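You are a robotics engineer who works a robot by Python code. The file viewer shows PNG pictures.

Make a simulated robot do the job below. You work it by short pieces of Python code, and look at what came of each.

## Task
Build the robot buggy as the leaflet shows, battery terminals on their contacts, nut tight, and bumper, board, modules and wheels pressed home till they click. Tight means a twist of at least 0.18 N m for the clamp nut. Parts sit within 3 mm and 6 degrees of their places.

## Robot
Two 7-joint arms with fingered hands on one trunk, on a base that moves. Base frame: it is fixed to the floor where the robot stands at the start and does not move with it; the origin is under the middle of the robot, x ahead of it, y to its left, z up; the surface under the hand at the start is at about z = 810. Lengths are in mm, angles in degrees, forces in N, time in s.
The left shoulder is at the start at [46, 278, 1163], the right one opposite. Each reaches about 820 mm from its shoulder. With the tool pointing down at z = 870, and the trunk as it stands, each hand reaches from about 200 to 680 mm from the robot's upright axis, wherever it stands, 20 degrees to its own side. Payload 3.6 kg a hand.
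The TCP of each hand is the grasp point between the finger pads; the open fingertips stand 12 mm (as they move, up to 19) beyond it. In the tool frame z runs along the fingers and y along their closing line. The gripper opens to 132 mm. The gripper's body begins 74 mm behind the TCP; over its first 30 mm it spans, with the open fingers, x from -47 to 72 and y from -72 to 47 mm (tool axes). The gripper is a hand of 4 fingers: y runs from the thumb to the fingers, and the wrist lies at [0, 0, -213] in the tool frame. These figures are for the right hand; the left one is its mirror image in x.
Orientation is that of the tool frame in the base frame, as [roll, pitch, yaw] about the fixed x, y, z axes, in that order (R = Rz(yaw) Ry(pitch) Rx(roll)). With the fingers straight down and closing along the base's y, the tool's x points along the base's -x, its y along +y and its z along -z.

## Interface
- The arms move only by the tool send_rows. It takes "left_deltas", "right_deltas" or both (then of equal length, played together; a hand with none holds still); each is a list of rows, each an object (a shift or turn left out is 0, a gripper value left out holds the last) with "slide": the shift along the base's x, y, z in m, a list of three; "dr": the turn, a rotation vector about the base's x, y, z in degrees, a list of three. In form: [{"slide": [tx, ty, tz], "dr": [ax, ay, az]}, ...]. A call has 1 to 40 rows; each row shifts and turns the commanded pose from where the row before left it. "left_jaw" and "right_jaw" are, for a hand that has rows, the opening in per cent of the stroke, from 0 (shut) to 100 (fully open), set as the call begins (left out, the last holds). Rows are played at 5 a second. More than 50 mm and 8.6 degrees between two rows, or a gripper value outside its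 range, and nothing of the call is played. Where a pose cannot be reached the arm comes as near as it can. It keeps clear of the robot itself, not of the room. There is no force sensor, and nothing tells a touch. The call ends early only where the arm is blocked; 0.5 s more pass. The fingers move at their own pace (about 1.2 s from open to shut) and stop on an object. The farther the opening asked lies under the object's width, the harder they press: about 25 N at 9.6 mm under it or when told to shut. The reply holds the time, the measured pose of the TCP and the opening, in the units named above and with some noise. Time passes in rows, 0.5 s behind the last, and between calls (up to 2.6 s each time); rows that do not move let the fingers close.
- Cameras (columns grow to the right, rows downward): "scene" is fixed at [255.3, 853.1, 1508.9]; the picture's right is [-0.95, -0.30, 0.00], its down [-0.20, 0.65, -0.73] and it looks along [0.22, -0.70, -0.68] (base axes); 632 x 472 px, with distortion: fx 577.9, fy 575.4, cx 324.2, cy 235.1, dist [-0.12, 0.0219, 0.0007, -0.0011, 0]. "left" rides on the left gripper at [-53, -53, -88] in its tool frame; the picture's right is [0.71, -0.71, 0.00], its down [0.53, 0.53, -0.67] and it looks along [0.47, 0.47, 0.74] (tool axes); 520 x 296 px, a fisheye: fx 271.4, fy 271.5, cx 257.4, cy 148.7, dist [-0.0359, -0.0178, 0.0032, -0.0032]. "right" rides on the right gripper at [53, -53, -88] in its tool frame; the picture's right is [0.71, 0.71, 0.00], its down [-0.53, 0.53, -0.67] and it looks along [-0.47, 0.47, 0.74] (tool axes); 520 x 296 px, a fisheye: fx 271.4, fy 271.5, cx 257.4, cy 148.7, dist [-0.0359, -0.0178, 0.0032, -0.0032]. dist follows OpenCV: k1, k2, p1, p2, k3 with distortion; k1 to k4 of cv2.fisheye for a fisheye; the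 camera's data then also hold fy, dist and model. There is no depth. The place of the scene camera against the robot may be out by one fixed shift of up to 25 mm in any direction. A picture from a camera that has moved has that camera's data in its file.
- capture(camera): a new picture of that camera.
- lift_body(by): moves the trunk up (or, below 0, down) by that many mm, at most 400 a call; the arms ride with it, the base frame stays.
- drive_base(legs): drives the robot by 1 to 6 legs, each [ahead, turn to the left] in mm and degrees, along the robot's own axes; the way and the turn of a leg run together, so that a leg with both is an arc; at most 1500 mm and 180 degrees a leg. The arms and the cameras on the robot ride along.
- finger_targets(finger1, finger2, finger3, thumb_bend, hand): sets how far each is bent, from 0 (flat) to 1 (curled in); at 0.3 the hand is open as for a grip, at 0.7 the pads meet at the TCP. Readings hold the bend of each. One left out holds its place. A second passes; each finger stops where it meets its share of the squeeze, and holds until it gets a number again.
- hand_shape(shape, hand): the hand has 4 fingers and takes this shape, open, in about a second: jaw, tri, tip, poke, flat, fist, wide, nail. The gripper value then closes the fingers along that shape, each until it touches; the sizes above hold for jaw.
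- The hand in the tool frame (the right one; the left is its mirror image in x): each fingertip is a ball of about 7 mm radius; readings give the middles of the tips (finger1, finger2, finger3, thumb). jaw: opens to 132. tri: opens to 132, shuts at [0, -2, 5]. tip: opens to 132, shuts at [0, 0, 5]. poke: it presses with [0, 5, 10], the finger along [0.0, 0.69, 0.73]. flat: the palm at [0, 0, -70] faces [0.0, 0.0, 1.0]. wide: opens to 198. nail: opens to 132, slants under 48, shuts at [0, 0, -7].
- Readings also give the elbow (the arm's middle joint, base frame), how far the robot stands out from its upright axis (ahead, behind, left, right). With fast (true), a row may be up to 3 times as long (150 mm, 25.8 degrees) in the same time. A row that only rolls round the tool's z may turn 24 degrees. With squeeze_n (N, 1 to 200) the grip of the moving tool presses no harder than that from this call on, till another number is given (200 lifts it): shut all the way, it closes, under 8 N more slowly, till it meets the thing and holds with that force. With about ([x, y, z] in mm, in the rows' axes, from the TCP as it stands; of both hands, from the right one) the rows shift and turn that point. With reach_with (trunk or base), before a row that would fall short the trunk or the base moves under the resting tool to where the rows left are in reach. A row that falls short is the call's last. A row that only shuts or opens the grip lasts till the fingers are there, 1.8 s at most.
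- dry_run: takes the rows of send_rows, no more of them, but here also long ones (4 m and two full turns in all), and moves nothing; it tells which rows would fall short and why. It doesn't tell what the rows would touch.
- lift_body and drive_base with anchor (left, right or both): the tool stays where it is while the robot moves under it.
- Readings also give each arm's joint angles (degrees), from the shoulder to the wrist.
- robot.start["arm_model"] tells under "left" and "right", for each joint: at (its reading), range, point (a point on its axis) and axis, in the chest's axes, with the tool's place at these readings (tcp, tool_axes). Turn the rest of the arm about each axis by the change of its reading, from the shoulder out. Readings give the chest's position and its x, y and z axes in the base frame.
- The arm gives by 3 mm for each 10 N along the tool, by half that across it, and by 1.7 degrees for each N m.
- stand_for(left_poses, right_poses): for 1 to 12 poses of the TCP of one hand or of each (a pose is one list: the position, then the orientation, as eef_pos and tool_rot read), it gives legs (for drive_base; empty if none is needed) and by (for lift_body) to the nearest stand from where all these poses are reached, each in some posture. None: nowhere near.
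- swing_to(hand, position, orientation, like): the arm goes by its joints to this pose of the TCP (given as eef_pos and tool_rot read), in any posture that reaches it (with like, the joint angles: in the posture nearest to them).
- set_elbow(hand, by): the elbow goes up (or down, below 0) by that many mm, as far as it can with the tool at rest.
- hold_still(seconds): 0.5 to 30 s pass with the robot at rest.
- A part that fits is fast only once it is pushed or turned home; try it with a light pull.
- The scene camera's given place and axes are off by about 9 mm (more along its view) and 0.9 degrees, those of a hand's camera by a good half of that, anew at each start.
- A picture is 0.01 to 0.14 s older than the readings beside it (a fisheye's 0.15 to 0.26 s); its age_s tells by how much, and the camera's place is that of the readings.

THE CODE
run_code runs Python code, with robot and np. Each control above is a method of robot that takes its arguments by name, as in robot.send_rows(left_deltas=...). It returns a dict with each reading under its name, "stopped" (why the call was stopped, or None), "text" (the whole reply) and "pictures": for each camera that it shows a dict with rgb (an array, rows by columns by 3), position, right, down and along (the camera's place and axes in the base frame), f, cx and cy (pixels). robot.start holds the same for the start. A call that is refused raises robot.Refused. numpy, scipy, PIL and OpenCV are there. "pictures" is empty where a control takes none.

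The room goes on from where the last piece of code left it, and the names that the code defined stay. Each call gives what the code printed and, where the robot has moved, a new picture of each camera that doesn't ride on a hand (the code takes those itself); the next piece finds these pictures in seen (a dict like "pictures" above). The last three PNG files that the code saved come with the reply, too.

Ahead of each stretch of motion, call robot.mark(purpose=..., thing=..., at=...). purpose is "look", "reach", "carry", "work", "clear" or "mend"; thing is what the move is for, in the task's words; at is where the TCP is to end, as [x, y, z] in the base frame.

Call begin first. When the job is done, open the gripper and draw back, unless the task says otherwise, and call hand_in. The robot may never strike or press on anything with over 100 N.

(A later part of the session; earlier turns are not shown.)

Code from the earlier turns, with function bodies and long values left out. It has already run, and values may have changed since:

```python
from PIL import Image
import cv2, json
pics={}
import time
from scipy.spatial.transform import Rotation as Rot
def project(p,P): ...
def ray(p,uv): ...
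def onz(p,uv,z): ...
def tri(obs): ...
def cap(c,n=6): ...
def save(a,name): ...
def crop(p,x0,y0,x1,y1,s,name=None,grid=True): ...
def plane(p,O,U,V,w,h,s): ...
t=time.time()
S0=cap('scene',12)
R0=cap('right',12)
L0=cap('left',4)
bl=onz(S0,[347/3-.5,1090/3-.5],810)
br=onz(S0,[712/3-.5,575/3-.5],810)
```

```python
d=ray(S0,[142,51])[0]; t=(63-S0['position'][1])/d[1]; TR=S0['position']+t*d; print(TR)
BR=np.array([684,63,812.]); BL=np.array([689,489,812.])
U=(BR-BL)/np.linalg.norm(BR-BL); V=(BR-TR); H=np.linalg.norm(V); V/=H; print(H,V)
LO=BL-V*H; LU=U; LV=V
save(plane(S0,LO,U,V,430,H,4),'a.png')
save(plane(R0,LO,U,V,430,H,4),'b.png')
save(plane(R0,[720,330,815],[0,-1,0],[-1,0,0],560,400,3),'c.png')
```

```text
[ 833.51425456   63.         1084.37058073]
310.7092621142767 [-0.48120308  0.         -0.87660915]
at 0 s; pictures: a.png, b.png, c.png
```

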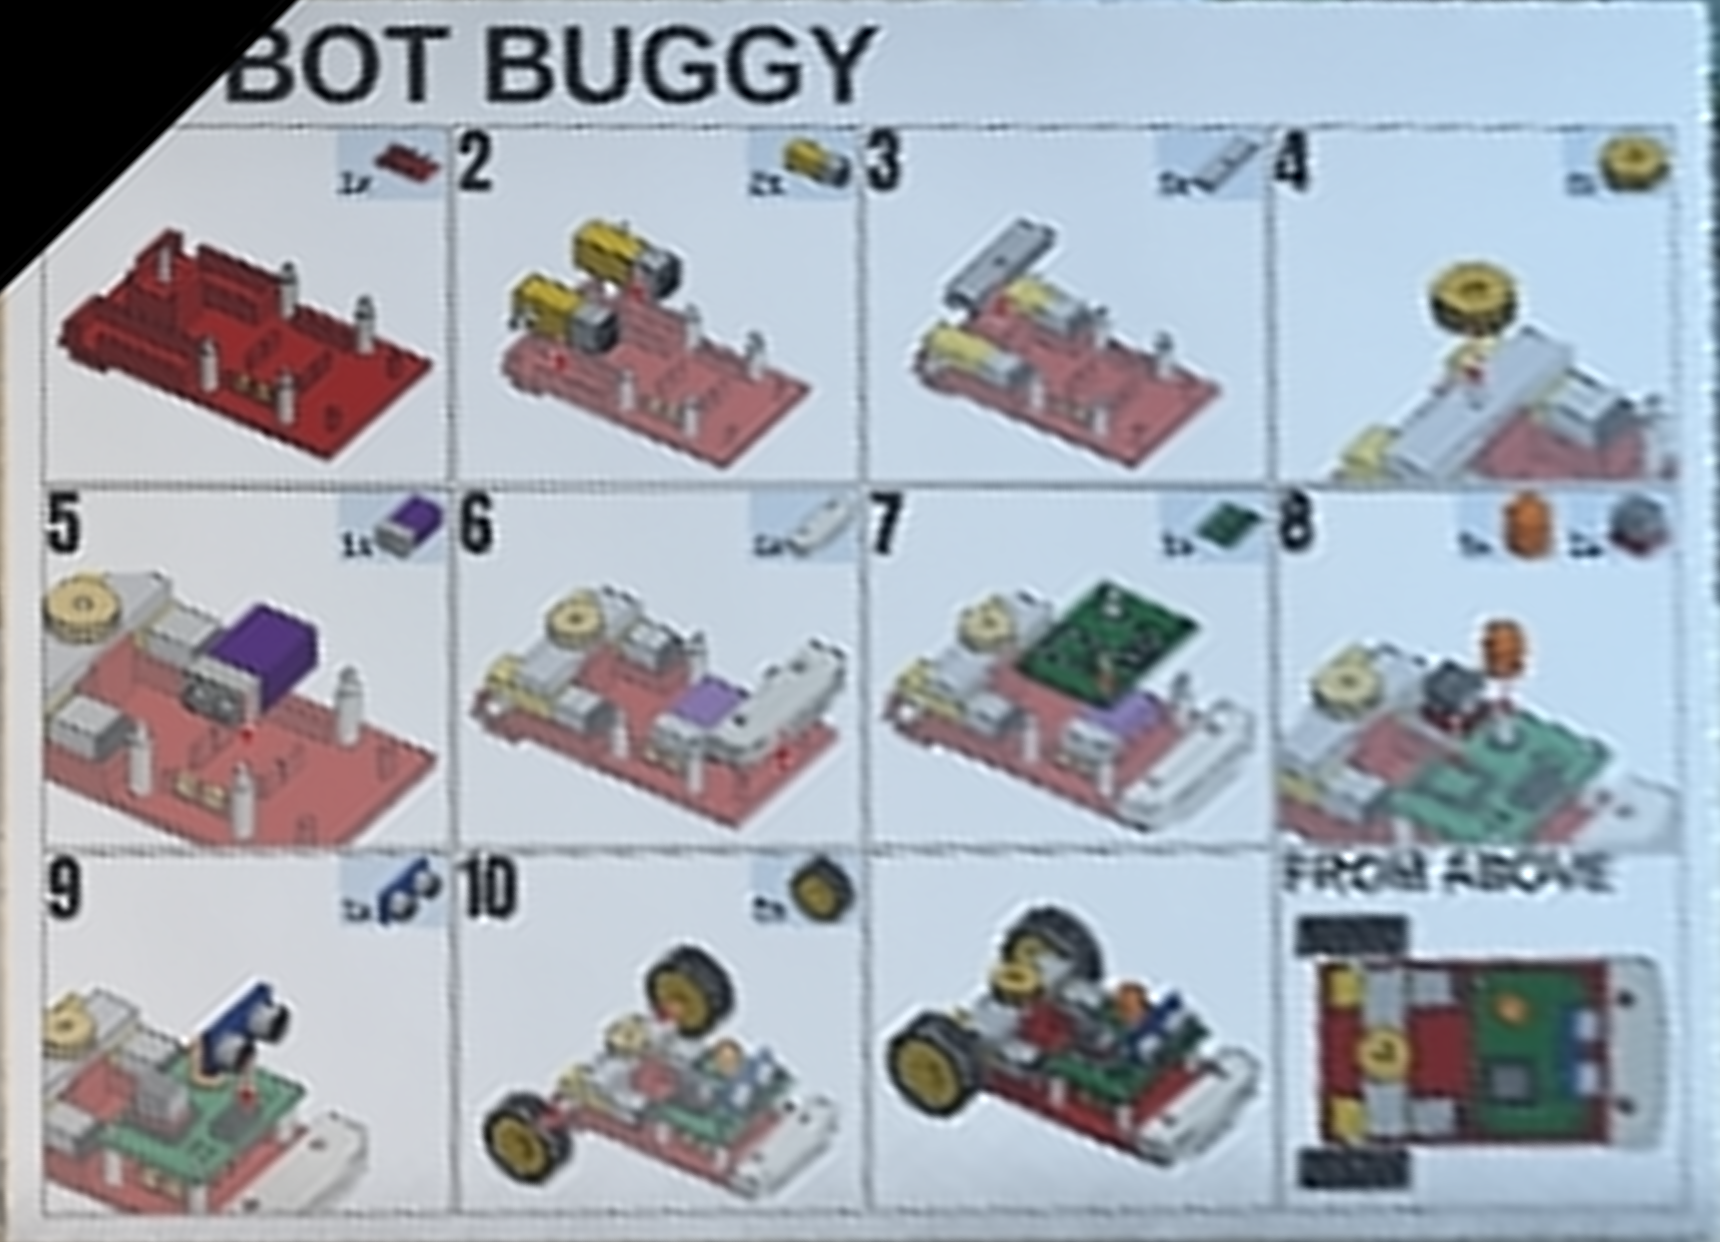

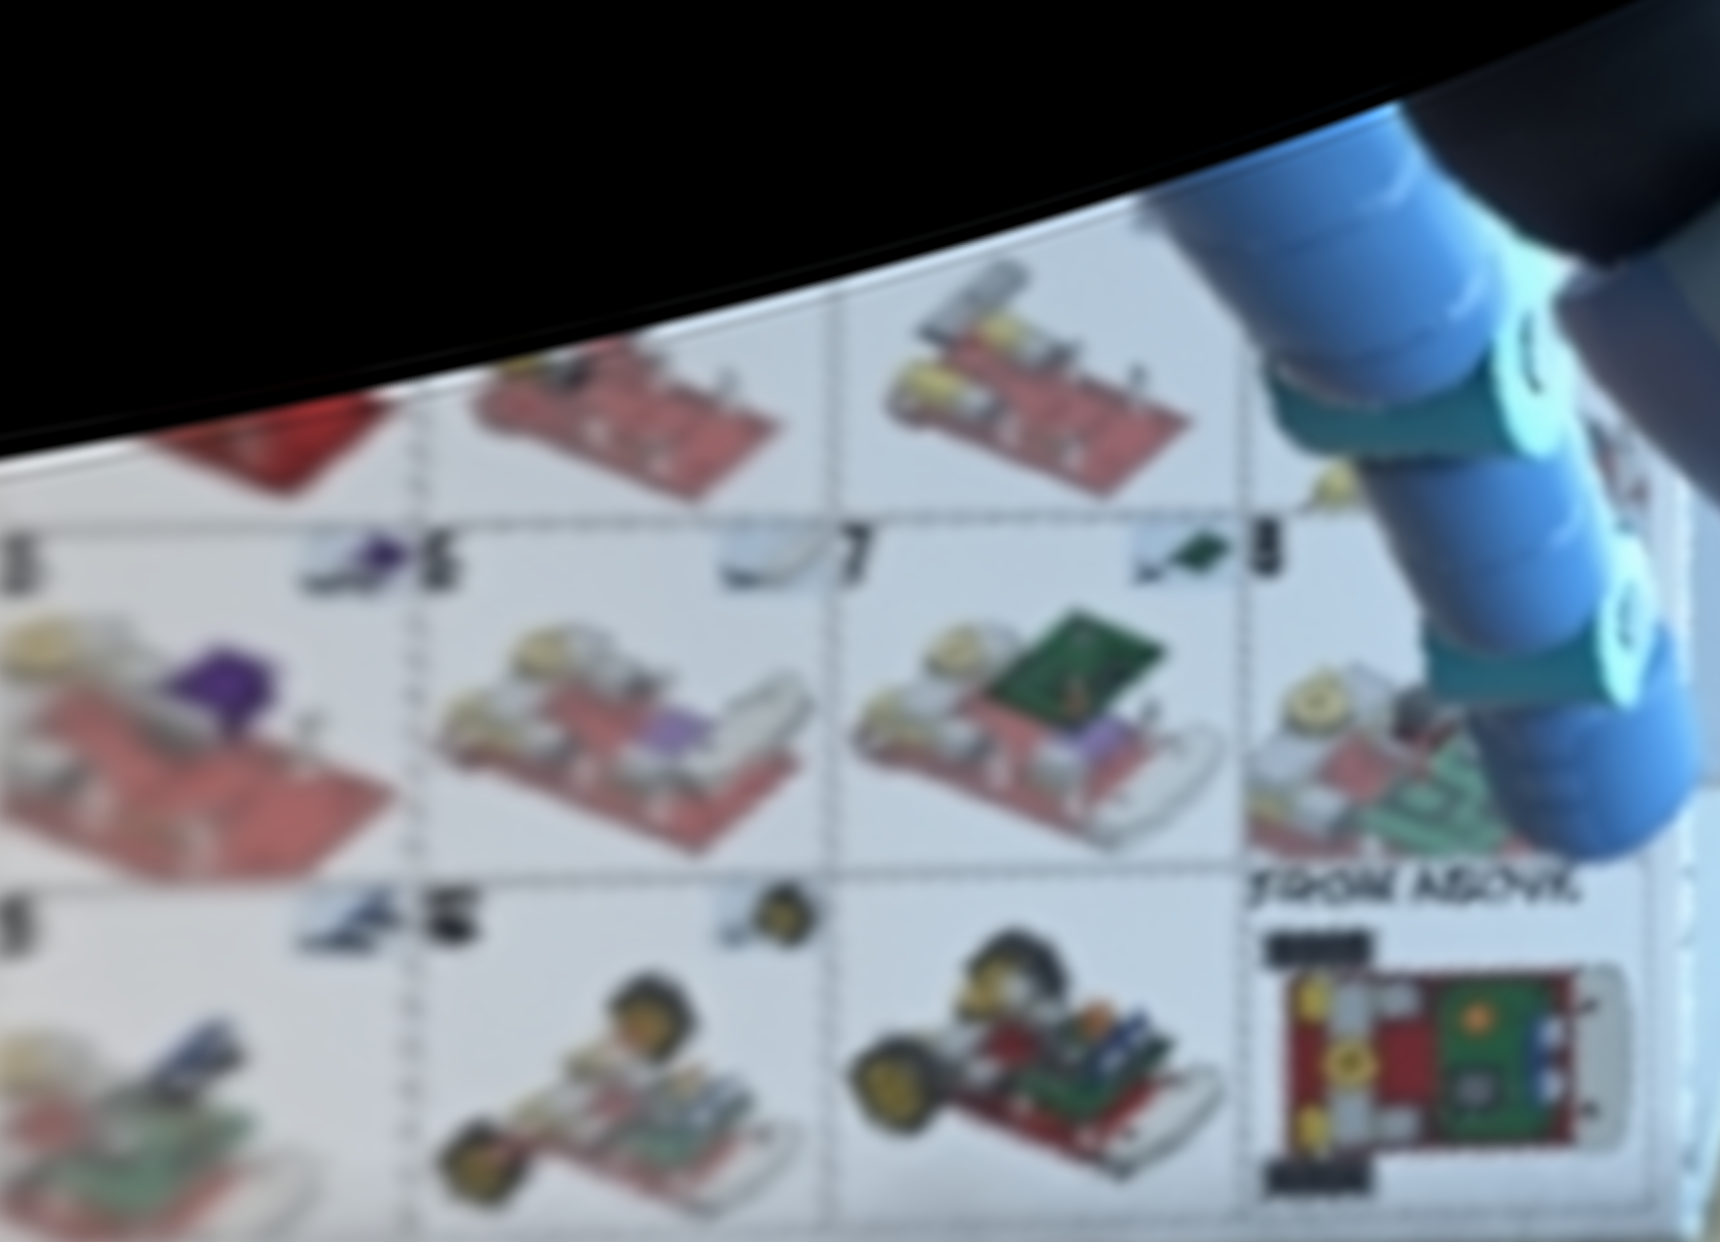

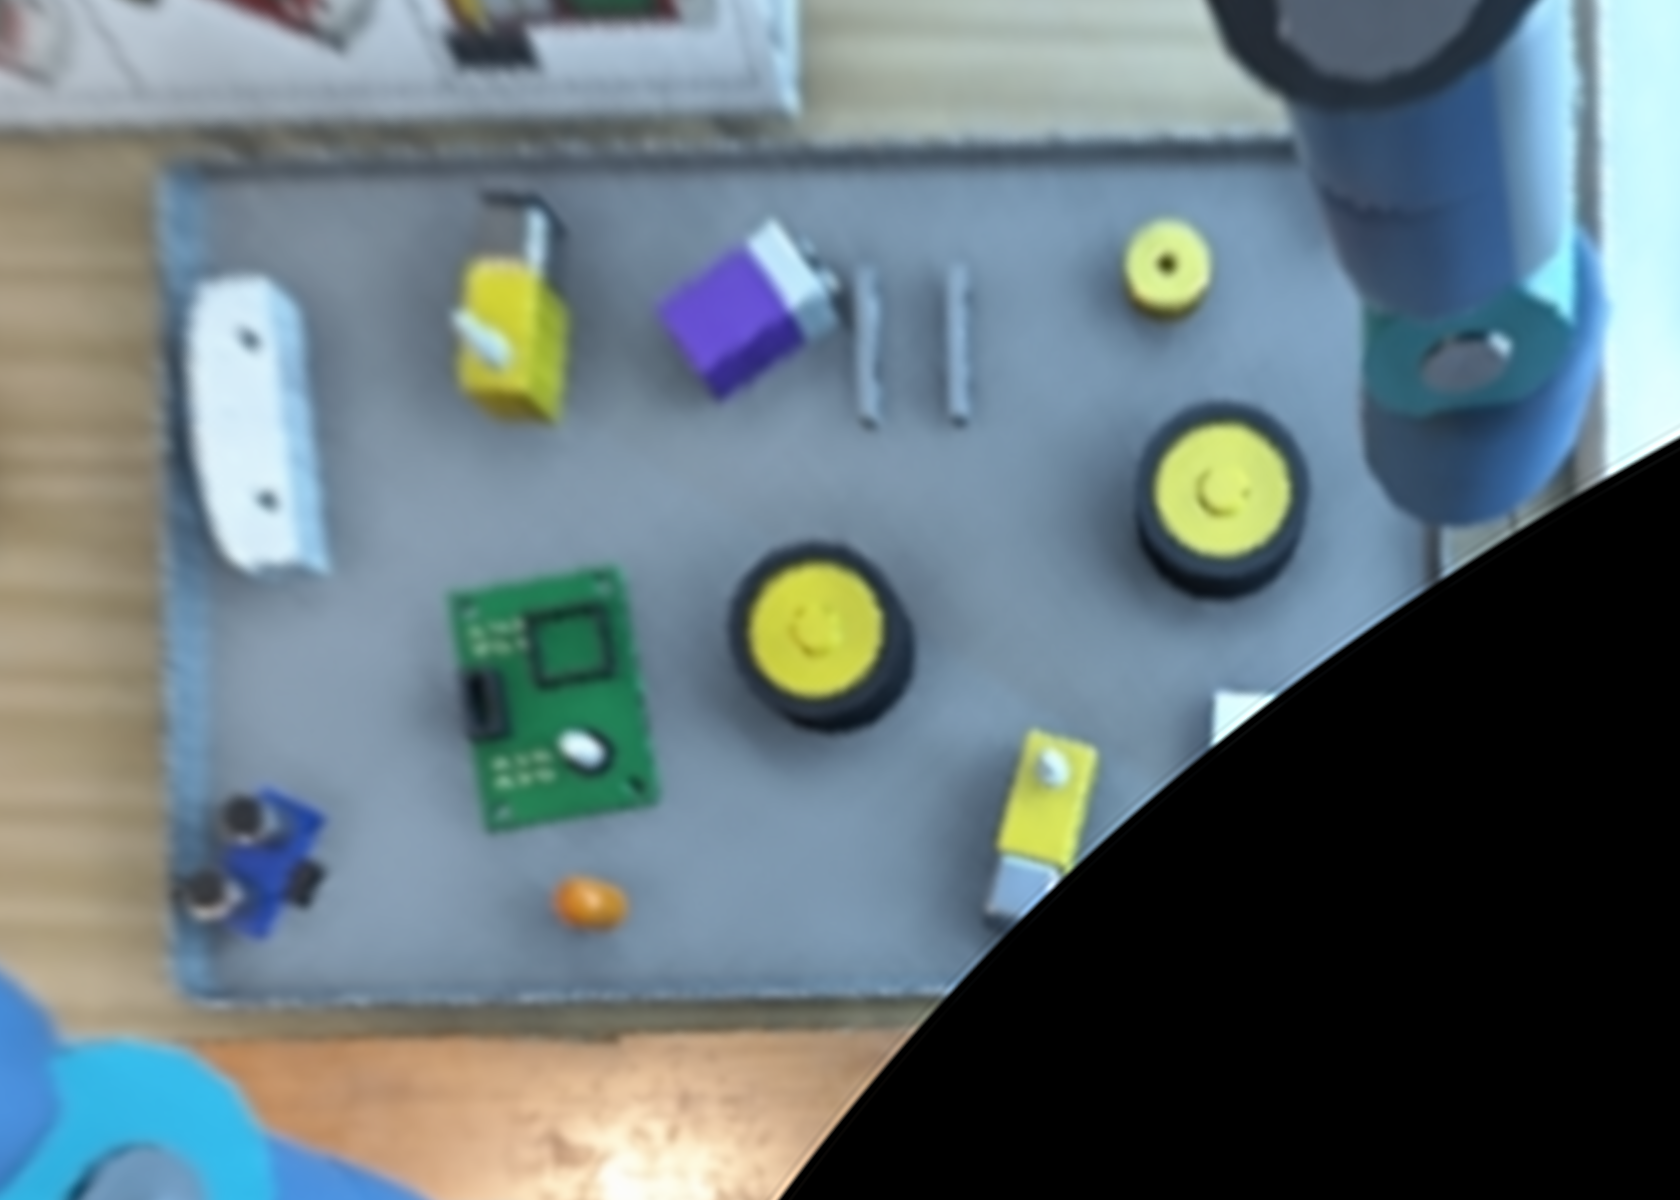

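```python
np.set_printoptions(precision=1,suppress=True,linewidth=150)
for z in (815,820,825):
    print(z,onz(S0,[[183.5,309.3],[242.5,308],[234.5,401.5],[167.5,402]],z).tolist())
print('front corner',tri([(S0,[183.5,309.3]),(R0,[934/3-.5,608/3-.5])]), tri([(S0,[242.5,308]),(R0,[1000/3-.5,538/3-.5])]))
print('table edge',onz(S0,[[305,470],[345,362],[398,215]],810), onz(L0,[[543/3,338/3],[880/3,0]],810))
print('leg',onz(S0,[[370,392]],0))
for z in (100,200,300): print('base',z,onz(S0,[[424,455],[440,360],[455,353]],z).tolist())
for z in (100,200,300,500,700): print('shelf',z,onz(S0,[[366,354],[326,470]],z).tolist())
crop(S0,290,250,632,472,4,'a.png')
crop(R0,100,0,400,200,5,'b.png');
print(robot.stand_for(left_poses=[[520,450,880,180,0,180]],right_poses=[[520,430,880,180,0,180],[630,-130,830,180,0,180],[430,-100,830,180,0,180]]))
```

```text
815 [[639.6867309541929, 367.40121090738575, 815.0], [552.5124916620701, 336.37287626616114, 815.0], [496.98590773282206, 493.37335762523617, 815.0], [583.9170468993517, 523.209086647712, 815.0]]
820 [[636.9169750026567, 370.900986012535, 820.0], [550.3708827006775, 340.09623066689505, 820.0], [495.244403858108, 495.965421628513, 820.0], [581.5491477287266, 525.5861648531616, 820.0]]
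825 [[634.1472190511205, 374.40076111768434, 825.0], [548.2292737392848, 343.81958506762885, 825.0], [493.5028999833939, 498.5574856317899, 825.0], [579.1812485581015, 527.9632430586112, 825.0]]
front corner (array([630.2, 375.4, 823.8]), [array([2.1, 1.6]), array([-1.2,  1.3])]) (array([546.9, 343.5, 823.8]), [array([1. , 0.6]), array([-0.6,  0.6])])
table edge [[374.9 554.6 810. ]
 [372.8 381.9 810. ]
 [369.4  38.3 810. ]] [[370.3 635.9 810. ]
 [376.6 348.  810. ]]
leg [407.4 -82.4   0. ]
base 100 [[216.20455983078114, 122.25756444979788, 100.0], [227.45863415231352, -185.7249022089037, 100.0], [188.65106455720544, -223.69297121521925, 100.0]]
base 200 [[218.97945089254696, 174.13082980221475, 200.0], [229.43474074949478, -111.99185499413295, 200.0], [193.38162992329208, -147.26505076556225, 200.0]]
base 300 [[221.7543419543128, 226.00409515463173, 300.0], [231.410847346676, -38.258807779362314, 300.0], [198.11219528937872, -70.83713031590503, 300.0]]
shelf 100 [[440.97901316400043, -142.66031282242488, 100.0], [445.7529116427695, 235.2561405952124, 100.0]]
shelf 200 [[427.8000073322167, -71.98387639525288, 200.0], [432.2350671085393, 279.1090655298982, 200.0]]
shelf 300 [[414.62100150043307, -1.3074399680809847, 300.0], [418.71722257430906, 322.961990464584, 300.0]]
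shelf 500 [[388.26298983686564, 140.04543288626292, 500.0], [391.6815335058486, 410.66784033395555, 500.0]]
shelf 700 [[361.9049781732983, 281.3983057406067, 700.0], [364.6458444373882, 498.3736902033271, 700.0]]
{'stopped': None, 'text': 'legs: [[0.0, 71.6], [237.2, 0.0], [0.0, -56.6]]\nby: -100.0', 'legs': [[0.0, 71.6], [237.2, 0.0], [0.0, -56.6]], 'by': -100.0, 'pictures': {}}
at 0 s; pictures: scene, a.png, b.png
```

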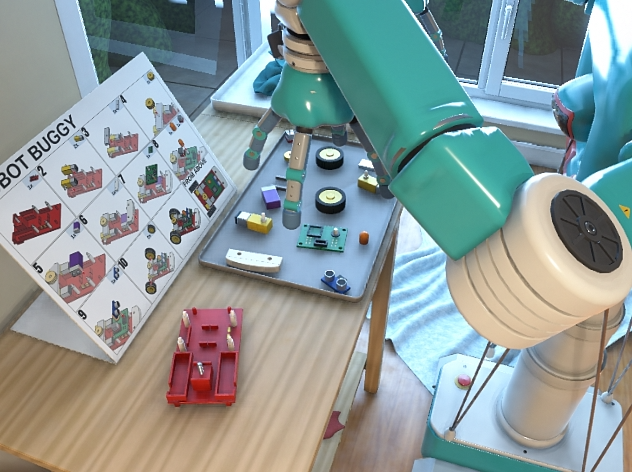

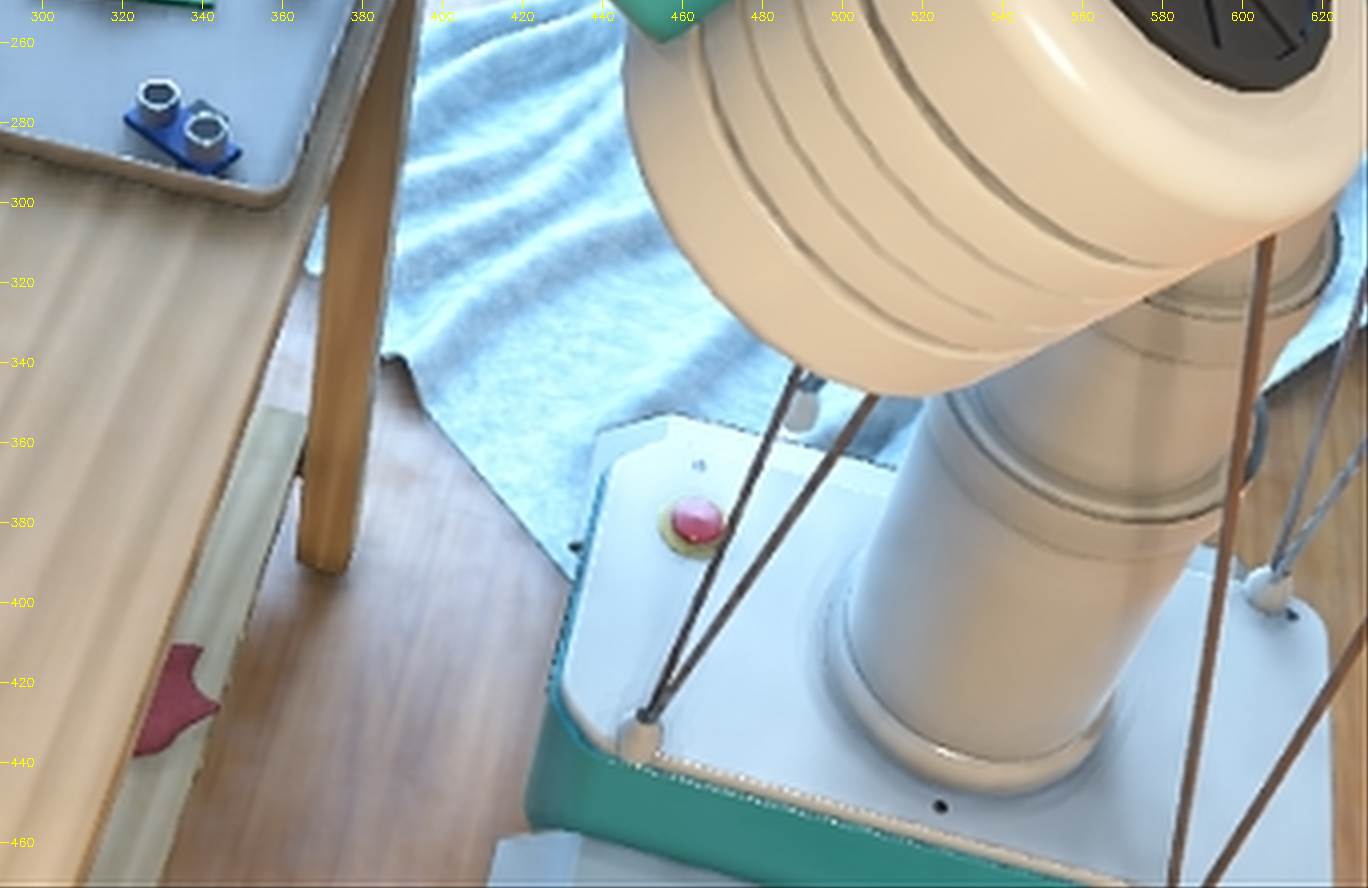

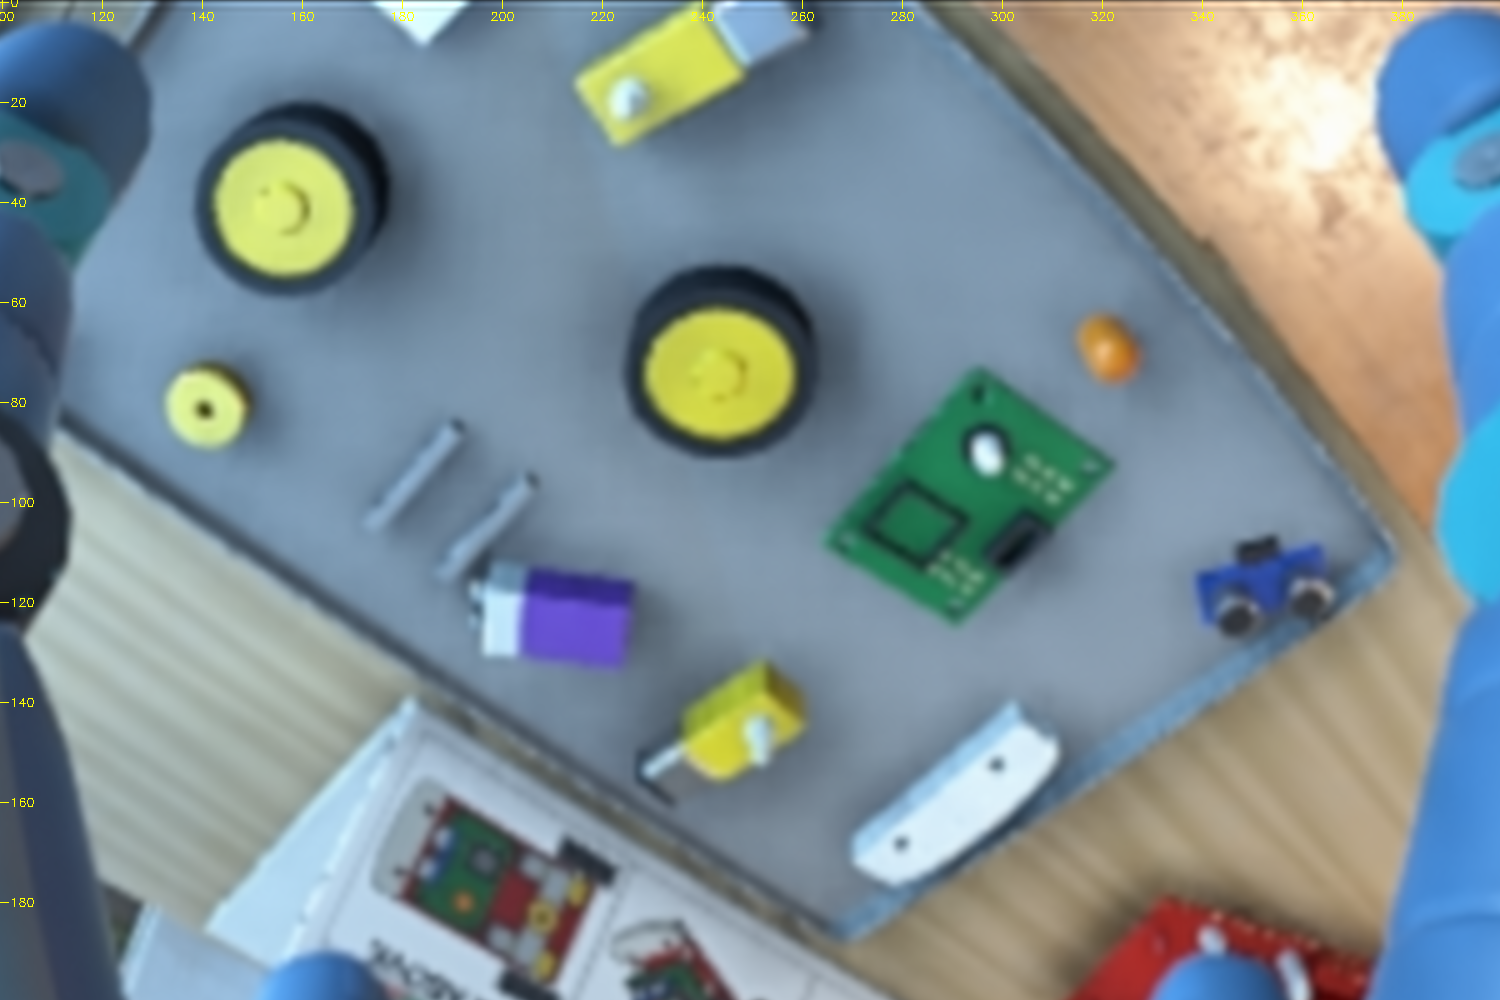

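```python
from scipy.optimize import least_squares
AM=robot.start['arm_model']
def fk(hand,q,chest):
    m=AM[hand]; Rm=np.eye(3); t=np.zeros(3); pts=[]
    for i in range(7):
        ax=np.array(m['axis'][i]); p=np.array(m['point'][i])
        pts.append(Rm@p+t)
        Ri=Rot.from_rotvec(ax/np.linalg.norm(ax)*np.radians(q[i]-m['at'][i])).as_matrix()
        t=Rm@(p-Ri@p)+t; Rm=Rm@Ri
    P=Rm@np.array(m['tcp'])+t; A=Rm@np.array(m['tool_axes']).T
    cp,cA=chest
    return cp+cA@P, cA@A, [cp+cA@x for x in pts]
def chest_of(r): return np.array(r['chest position']),np.array(r['chest axes']).T
def RM(rpy): return Rot.from_euler('xyz',rpy,degrees=True).as_matrix()
def RPY(R): return Rot.from_matrix(R).as_euler('xyz',degrees=True)
def Rz(a): return Rot.from_euler('z',a,degrees=True).as_matrix()
def Rax(ax,a): ax=np.array(ax,float); return Rot.from_rotvec(ax/np.linalg.norm(ax)*np.radians(a)).as_matrix()
def ik(hand,P,R,chest,q0=None,w=0.02):
    m=AM[hand]; rg=np.array(m['range']); q0=np.clip(np.array(m['at'] if q0 is None else q0,float),rg[:,0]+.5,rg[:,1]-.5)
    def f(q):
        p,A,_=fk(hand,q,chest)
        return np.r_[p-P,200*Rot.from_matrix(A@R.T).as_rotvec(),w*(q-q0)]
    s=least_squares(f,q0,bounds=(rg[:,0],rg[:,1]),max_nfev=60)
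    return s.x,np.linalg.norm(s.fun[:6])
C0=chest_of(robot.start)
for h in ('left','right'):
    p,A,pts=fk(h,robot.start[h+'_joint angles'],C0); print(p,RPY(A),robot.start[h+'_eef_pos'],pts[3])
print('fender',tri([(S0,[412,459]),(L0,[1147/3,158/3])]))
print(onz(L0,[[1147/3,158/3],[1035/3,0],[1185/3,128/3]],150))
def Rdown(yaw): return Rz(yaw)@np.diag([-1.,1,-1])
def chest_at(x,y,hd,dz=0): return np.array([x,y,0])+Rz(hd)@np.array([12.4,0,1147.1+dz]), Rz(hd)@C0[1]
for st in [(90,300,0,0),(90,300,0,-80)]:
  ch=chest_at(*st); print(st)
  for h,P in [('right',(480,400,850)),('right',(480,400,950)),('right',(565,433,850)),('right',(630,-130,830)),('right',(420,-90,830)),('right',(430,245,830)),('left',(480,400,850)),('left',(565,433,850)),('left',(580,250,830)),('left',(610,160,830))]:
    q,e=ik(h,np.array(P,float),Rdown(0),ch); print(h,P,q,round(e,1),fk(h,q,ch)[2][3])
```

```text
[ 411.7  389.  1138.1] [-180.    0. -180.] [411.3, 387.6, 1137.0] [ 203.8  543.5 1221.2]
[ 418.5   -3.6 1099.9] [ 180.     0.1 -180. ] [418.7, -4.4, 1098.2] [ 359.3 -259.2 1190.1]
fender (array([202.6, 350.1, 691.8]), [array([ 40.2, -43.8]), array([-42.4,  -2.4])])
[[-203.8  211.8  150. ]
 [ 100.2  205.6  150. ]
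 [-201.4  131.   150. ]]
(90, 300, 0, 0)
right (480, 400, 850) [ 76.7   0.4 -69.4  73.   69.7 -91.5  -5.7] 0.0 [ 424.   116.  1065.1]
right (480, 400, 950) [  85.4    2.8  -61.4   76.8   77.  -100.4   -3. ] 0.0 [ 436.7  117.4 1117.2]
right (565, 433, 850) [ 87.5 -16.2 -65.6  25.8  73.7 -83.6 -32.9] 0.1 [ 386.6  208.4 1102.8]
right (630, -130, 830) [ 55.1  58.4 -54.1  69.4  78.  -83.5 -70.7] 0.0 [ 351.2 -197.5 1081.7]
right (420, -90, 830) [ 43.1  88.  -64.  126.2  76.8 -68.6 -38.8] 0.0 [ 231.3 -279.2 1154.2]
right (430, 245, 830) [ 61.3  26.4 -69.  111.9  65.2 -96.6   2.2] 0.0 [ 414.6  -43.3 1022.1]
left (480, 400, 850) [  61.6   33.8  -63.5  109.  -111.1   96.6   -8.3] 0.0 [ 411.8  680.4 1040.3]
left (565, 433, 850) [  65.3   35.5  -62.9   91.9 -108.    91.9  -24.7] 0.0 [ 419.5  683.3 1062.6]
left (580, 250, 830) [  77.9    3.2  -69.3   54.4 -107.7   85.4  -25.7] 0.0 [ 430.9  496.2 1074.7]
left (610, 160, 830) [ 90.6 -20.  -82.   11.2 -87.7  73.  -42.3] 24.9 [ 371.4  372.6 1103.9]
(90, 300, 0, -80)
right (480, 400, 850) [ 83.6   2.5 -63.   76.6  75.5 -98.8  -3.4] 0.0 [ 435.1  116.4 1026.2]
right (480, 400, 950) [  93.4    3.9  -55.1   75.1   83.  -106.6   -2.6] 0.0 [ 438.7  124.5 1084.2]
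right (565, 433, 850) [ 93.6 -10.2 -61.7  35.6  76.5 -91.9 -27.9] 0.0 [ 405.   191.7 1060.1]
right (630, -130, 830) [ 60.   62.5 -50.3  73.9  80.7 -92.5 -68.9] 0.0 [ 351.  -206.6 1035.2]
right (420, -90, 830) [ 52.4  95.7 -61.1 130.5  89.4 -74.2 -41. ] 0.0 [ 216.3 -280.  1121.6]
right (430, 245, 830) [  67.7   27.1  -60.8  116.    75.1 -104.3    6. ] 0.0 [431.3 -37.3 979. ]
left (480, 400, 850) [ 70.5  36.5 -59.4 112.1 -99.9 101.1  -4.5] 0.0 [ 429.1  680.4 1012.2]
left (565, 433, 850) [  72.5   38.4  -59.2   95.  -100.1   98.2  -22.3] 0.0 [ 430.   686.5 1026.7]
left (580, 250, 830) [  84.7    7.2  -65.7   60.3 -102.5   92.4  -22.6] 0.0 [ 443.1  505.  1037.2]
left (610, 160, 830) [ 99.5 -18.  -79.1  11.2 -83.7  81.3 -42.6] 17.1 [ 375.6  368.3 1065.8]
at 0 s; pictures: none, as the robot has not moved
```

```python
print(onz(L0,np.array([[1125,600],[1230,535],[965,690],[990,870],[890,835],[640,750],[560,720],[762,760]])/3,0))
print(onz(L0,np.array([[405,335],[180,778],[35,70]])/3,750))
for st in [(100,320,8,0),(105,300,10,0)]:
  ch=chest_at(*st); print(st)
  for h,P in [('right',(545,487,865)),('right',(545,487,950)),('right',(590,360,850)),('right',(640,-150,830)),('right',(400,-85,830)),('right',(430,245,830)),('left',(612,515,850)),('left',(590,380,880)),('left',(580,250,830))]:
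    q,e=ik(h,np.array(P,float),Rdown(0),ch); print(h,P,q,round(e,1))
```

```text
[[-1386.2   833.3     0. ]
 [-1378.1   488.7     0. ]
 [-1412.5  1399.      0. ]
 [-3132.   2374.8     0. ]
 [-2236.   2330.7     0. ]
 [ -966.5  2396.7     0. ]
 [ -664.9  2431.4     0. ]
 [-1295.6  2146.8     0. ]]
[[ 440.7  752.9  750. ]
 [ 401.1 2308.3  750. ]
 [ 895.7  772.6  750. ]]
(100, 320, 8, 0)
right (545, 487, 865) [ 82.6  -4.1 -66.   50.4  72.  -89.  -14.1] 0.0
right (545, 487, 950) [ 89.9  -1.  -60.7  54.3  76.5 -96.7 -11.9] 0.0
right (590, 360, 850) [ 72.3  17.8 -64.6  73.7  70.4 -91.3 -15.8] 0.0
right (640, -150, 830) [ 42.9  74.  -49.1  75.9  84.  -78.7 -73. ] 0.0
right (400, -85, 830) [ 48.1 107.5 -85.1 136.7  73.  -51.2 -35.1] 0.0
right (430, 245, 830) [ 54.2  37.1 -65.8 124.4  63.7 -98.6   9.2] 0.0
left (612, 515, 850) [  71.    29.1  -64.8   72.9 -105.9   88.6  -42.9] 0.0
left (590, 380, 880) [  79.1   13.3  -66.6   67.5 -104.7   91.   -30.8] 0.0
left (580, 250, 830) [  86.   -16.5  -70.    26.9 -103.9   81.2  -39.2] 0.1
(105, 300, 10, 0)
right (545, 487, 865) [ 83.2  -5.3 -65.8  47.9  72.1 -88.6 -13.1] 0.0
right (545, 487, 950) [ 90.6  -2.1 -60.6  52.1  76.4 -96.4 -10.8] 0.0
right (590, 360, 850) [ 72.2  17.4 -64.5  73.9  70.2 -91.5 -13.2] 0.0
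right (640, -150, 830) [ 40.3  77.8 -49.6  82.3  85.4 -76.6 -68. ] 0.0
right (400, -85, 830) [ 47.4 108.3 -86.3 140.8  68.7 -51.1 -28.6] 0.0
right (430, 245, 830) [ 54.4  35.2 -66.3 124.3  63.2 -99.4  12.8] 0.0
left (612, 515, 850) [  71.2   29.1  -64.9   72.3 -105.7   88.4  -45.5] 0.0
left (590, 380, 880) [  78.8   14.1  -66.6   68.9 -104.7   91.1  -32.3] 0.0
left (580, 250, 830) [  84.2  -13.   -70.6   35.1 -105.    82.3  -36.9] 0.1
at 0 s; pictures: none, as the robot has not moved
```

```python
robot.mark(purpose='reach',thing='motor',at=[610,160,900])
r=robot.drive_base(legs=[[0,88],[180,0],[158,-79]])
print(r['text']); print(r['pictures'].keys())
LAST=r
L1=cap('left',4); R1=cap('right',6)
crop(L1,0,0,520,296,3,'a.png'); crop(R1,0,0,520,296,3,'b.png');
```

```text
clock: 8.9
left_eef_pos: [441.6, 751.5, 1136.9]
left_tool_rot: [180.0, -0.2, -170.9]
left_opening: 131.6
left_shape: jaw
left_bend: [0.3, 0.3, 0.3, 0.3]
left_fingertips: [[-73.3, -0.2, 5.2], [0.2, 72.8, 5.1], [73.6, -0.2, 5.5], [0.1, -72.5, 5.4]]
left_joint angles: [75.5, 80.9, -39.9, 101.3, -74.8, 115.4, -47.1]
left_elbow: [209.8, 868.7, 1225.6]
right_eef_pos: [510.1, 364.2, 1098.5]
right_tool_rot: [179.9, -0.1, -170.9]
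right_opening: 131.8
right_shape: jaw
right_bend: [0.3, 0.3, 0.3, 0.3]
right_fingertips: [[72.2, 0.1, 4.9], [1.3, 71.9, 5.3], [-71.3, 0.4, 5.0], [0.6, -72.8, 4.6]]
right_joint angles: [92.7, 20.0, -47.7, 84.9, 89.6, -115.2, -6.6]
right_elbow: [492.0, 101.9, 1190.1]
trunk travel left (down, up): [-425.0, 251.0]
robot x, y, heading: [100.0, 303.8, 9.0]
stands out: [499.0, 258.0, 612.0, 347.0]
chest position: [103.6, 305.0, 1147.4]
chest axes: [[0.9872, 0.1569, -0.0291], [-0.1569, 0.9876, -0.0003], [0.0287, 0.0049, 0.9996]]
dict_keys([])
at 9 s; pictures: scene, a.png, b.png
```

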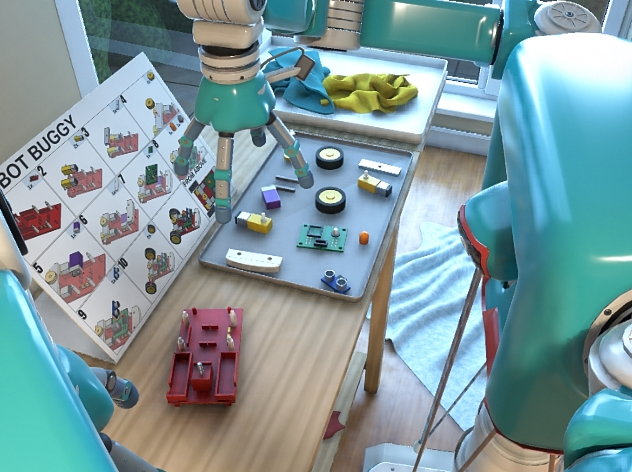

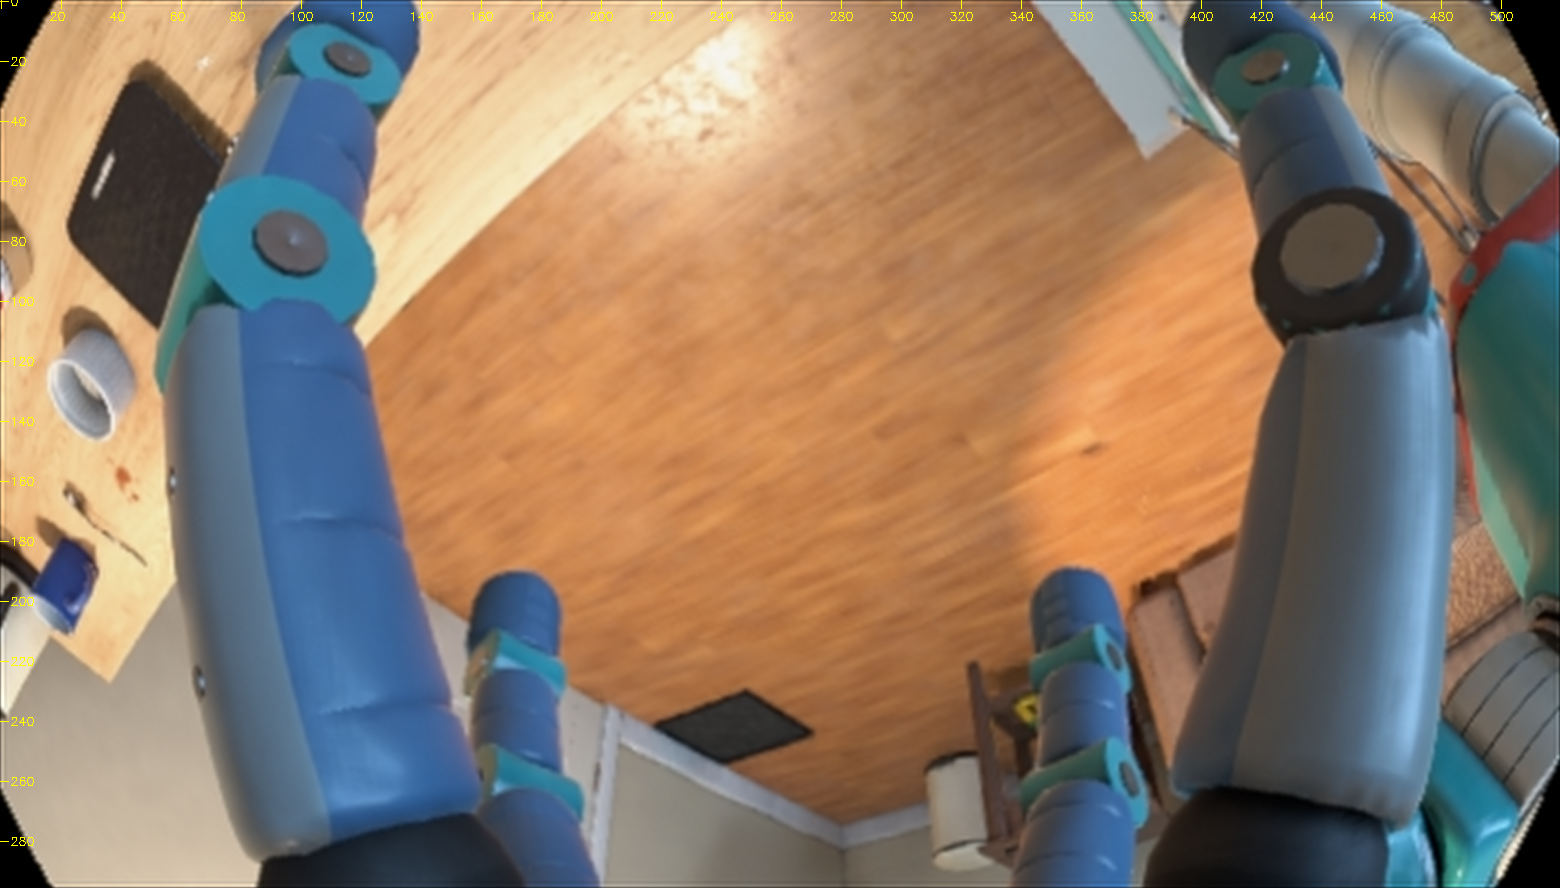

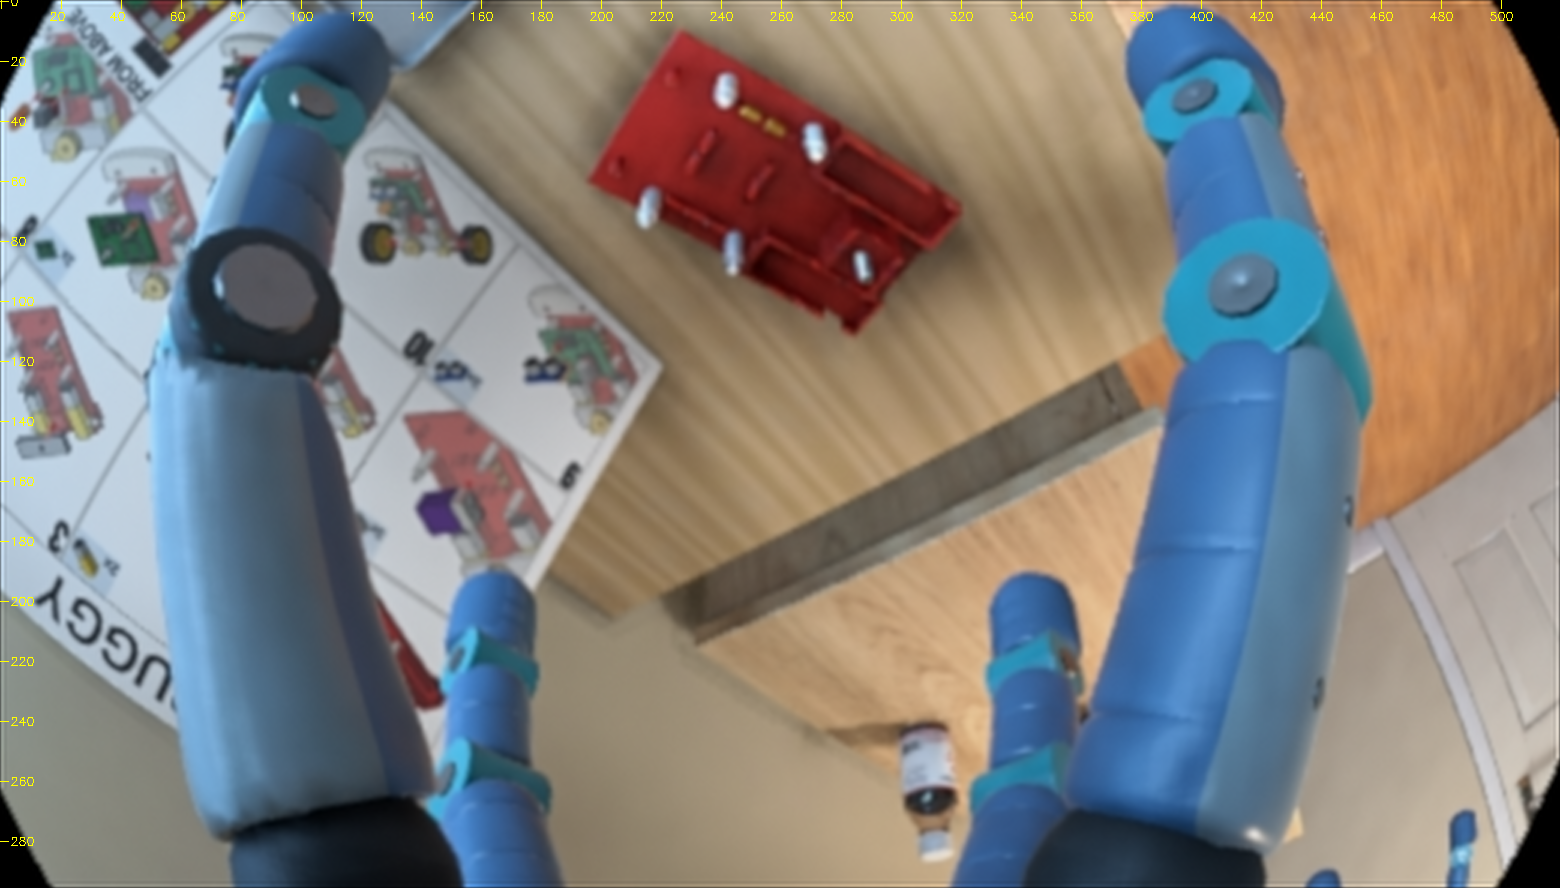

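```python
r=robot.capture(camera='right'); print(r.keys(), r['text'])
np.set_printoptions(precision=2,suppress=True,linewidth=150)
for i in range(5):
    p=robot.capture(camera='right')['pictures']['right']; print(p['position'],np.round(p['along']*1000,1))
print(np.round(R1['position'],2),np.round(L1['position'],2))
for nm,p,h in(('R',R1,'right'),('L',L1,'left')):
    Rt=RM(LAST[h+'_tool_rot']); print(Rt.T@(p['position']-LAST[h+'_eef_pos']),(Rt.T@np.array([p['right'],p['down'],p['along']]).T).T.round(4).tolist())
S1=cap('scene',8)
crop(S1,260,120,420,220,10,'a.png'); crop(R1,185,0,335,120,10,'b.png')
save(plane(R1,LO,LU,LV,430,311,4),'c.png')
```

```text
dict_keys(['stopped', 'text', 'taken', 'pictures']) taken
[ 467.1  305.  1186.1] [ 391.1  541.4 -744.3]
[ 467.1  305.  1186.1] [ 391.1  541.4 -744.3]
[ 467.1  305.  1186.1] [ 391.1  541.4 -744.3]
[ 467.1  305.  1186.1] [ 391.1  541.4 -744.3]
[ 467.1  305.  1186.1] [ 391.1  541.4 -744.3]
[ 467.1  305.  1186.1] [ 503.8  707.5 1224.7]
[ 51.97 -51.5  -87.6 ] [[0.7066, 0.7077, 0.001], [-0.5262, 0.5264, -0.6679], [-0.4731, 0.4714, 0.7443]]
[-54.15 -53.28 -87.99] [[0.708, -0.7062, -0.0007], [0.5255, 0.5276, -0.6674], [0.4717, 0.4722, 0.7448]]
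at 9 s; pictures: a.png, b.png, c.png
```

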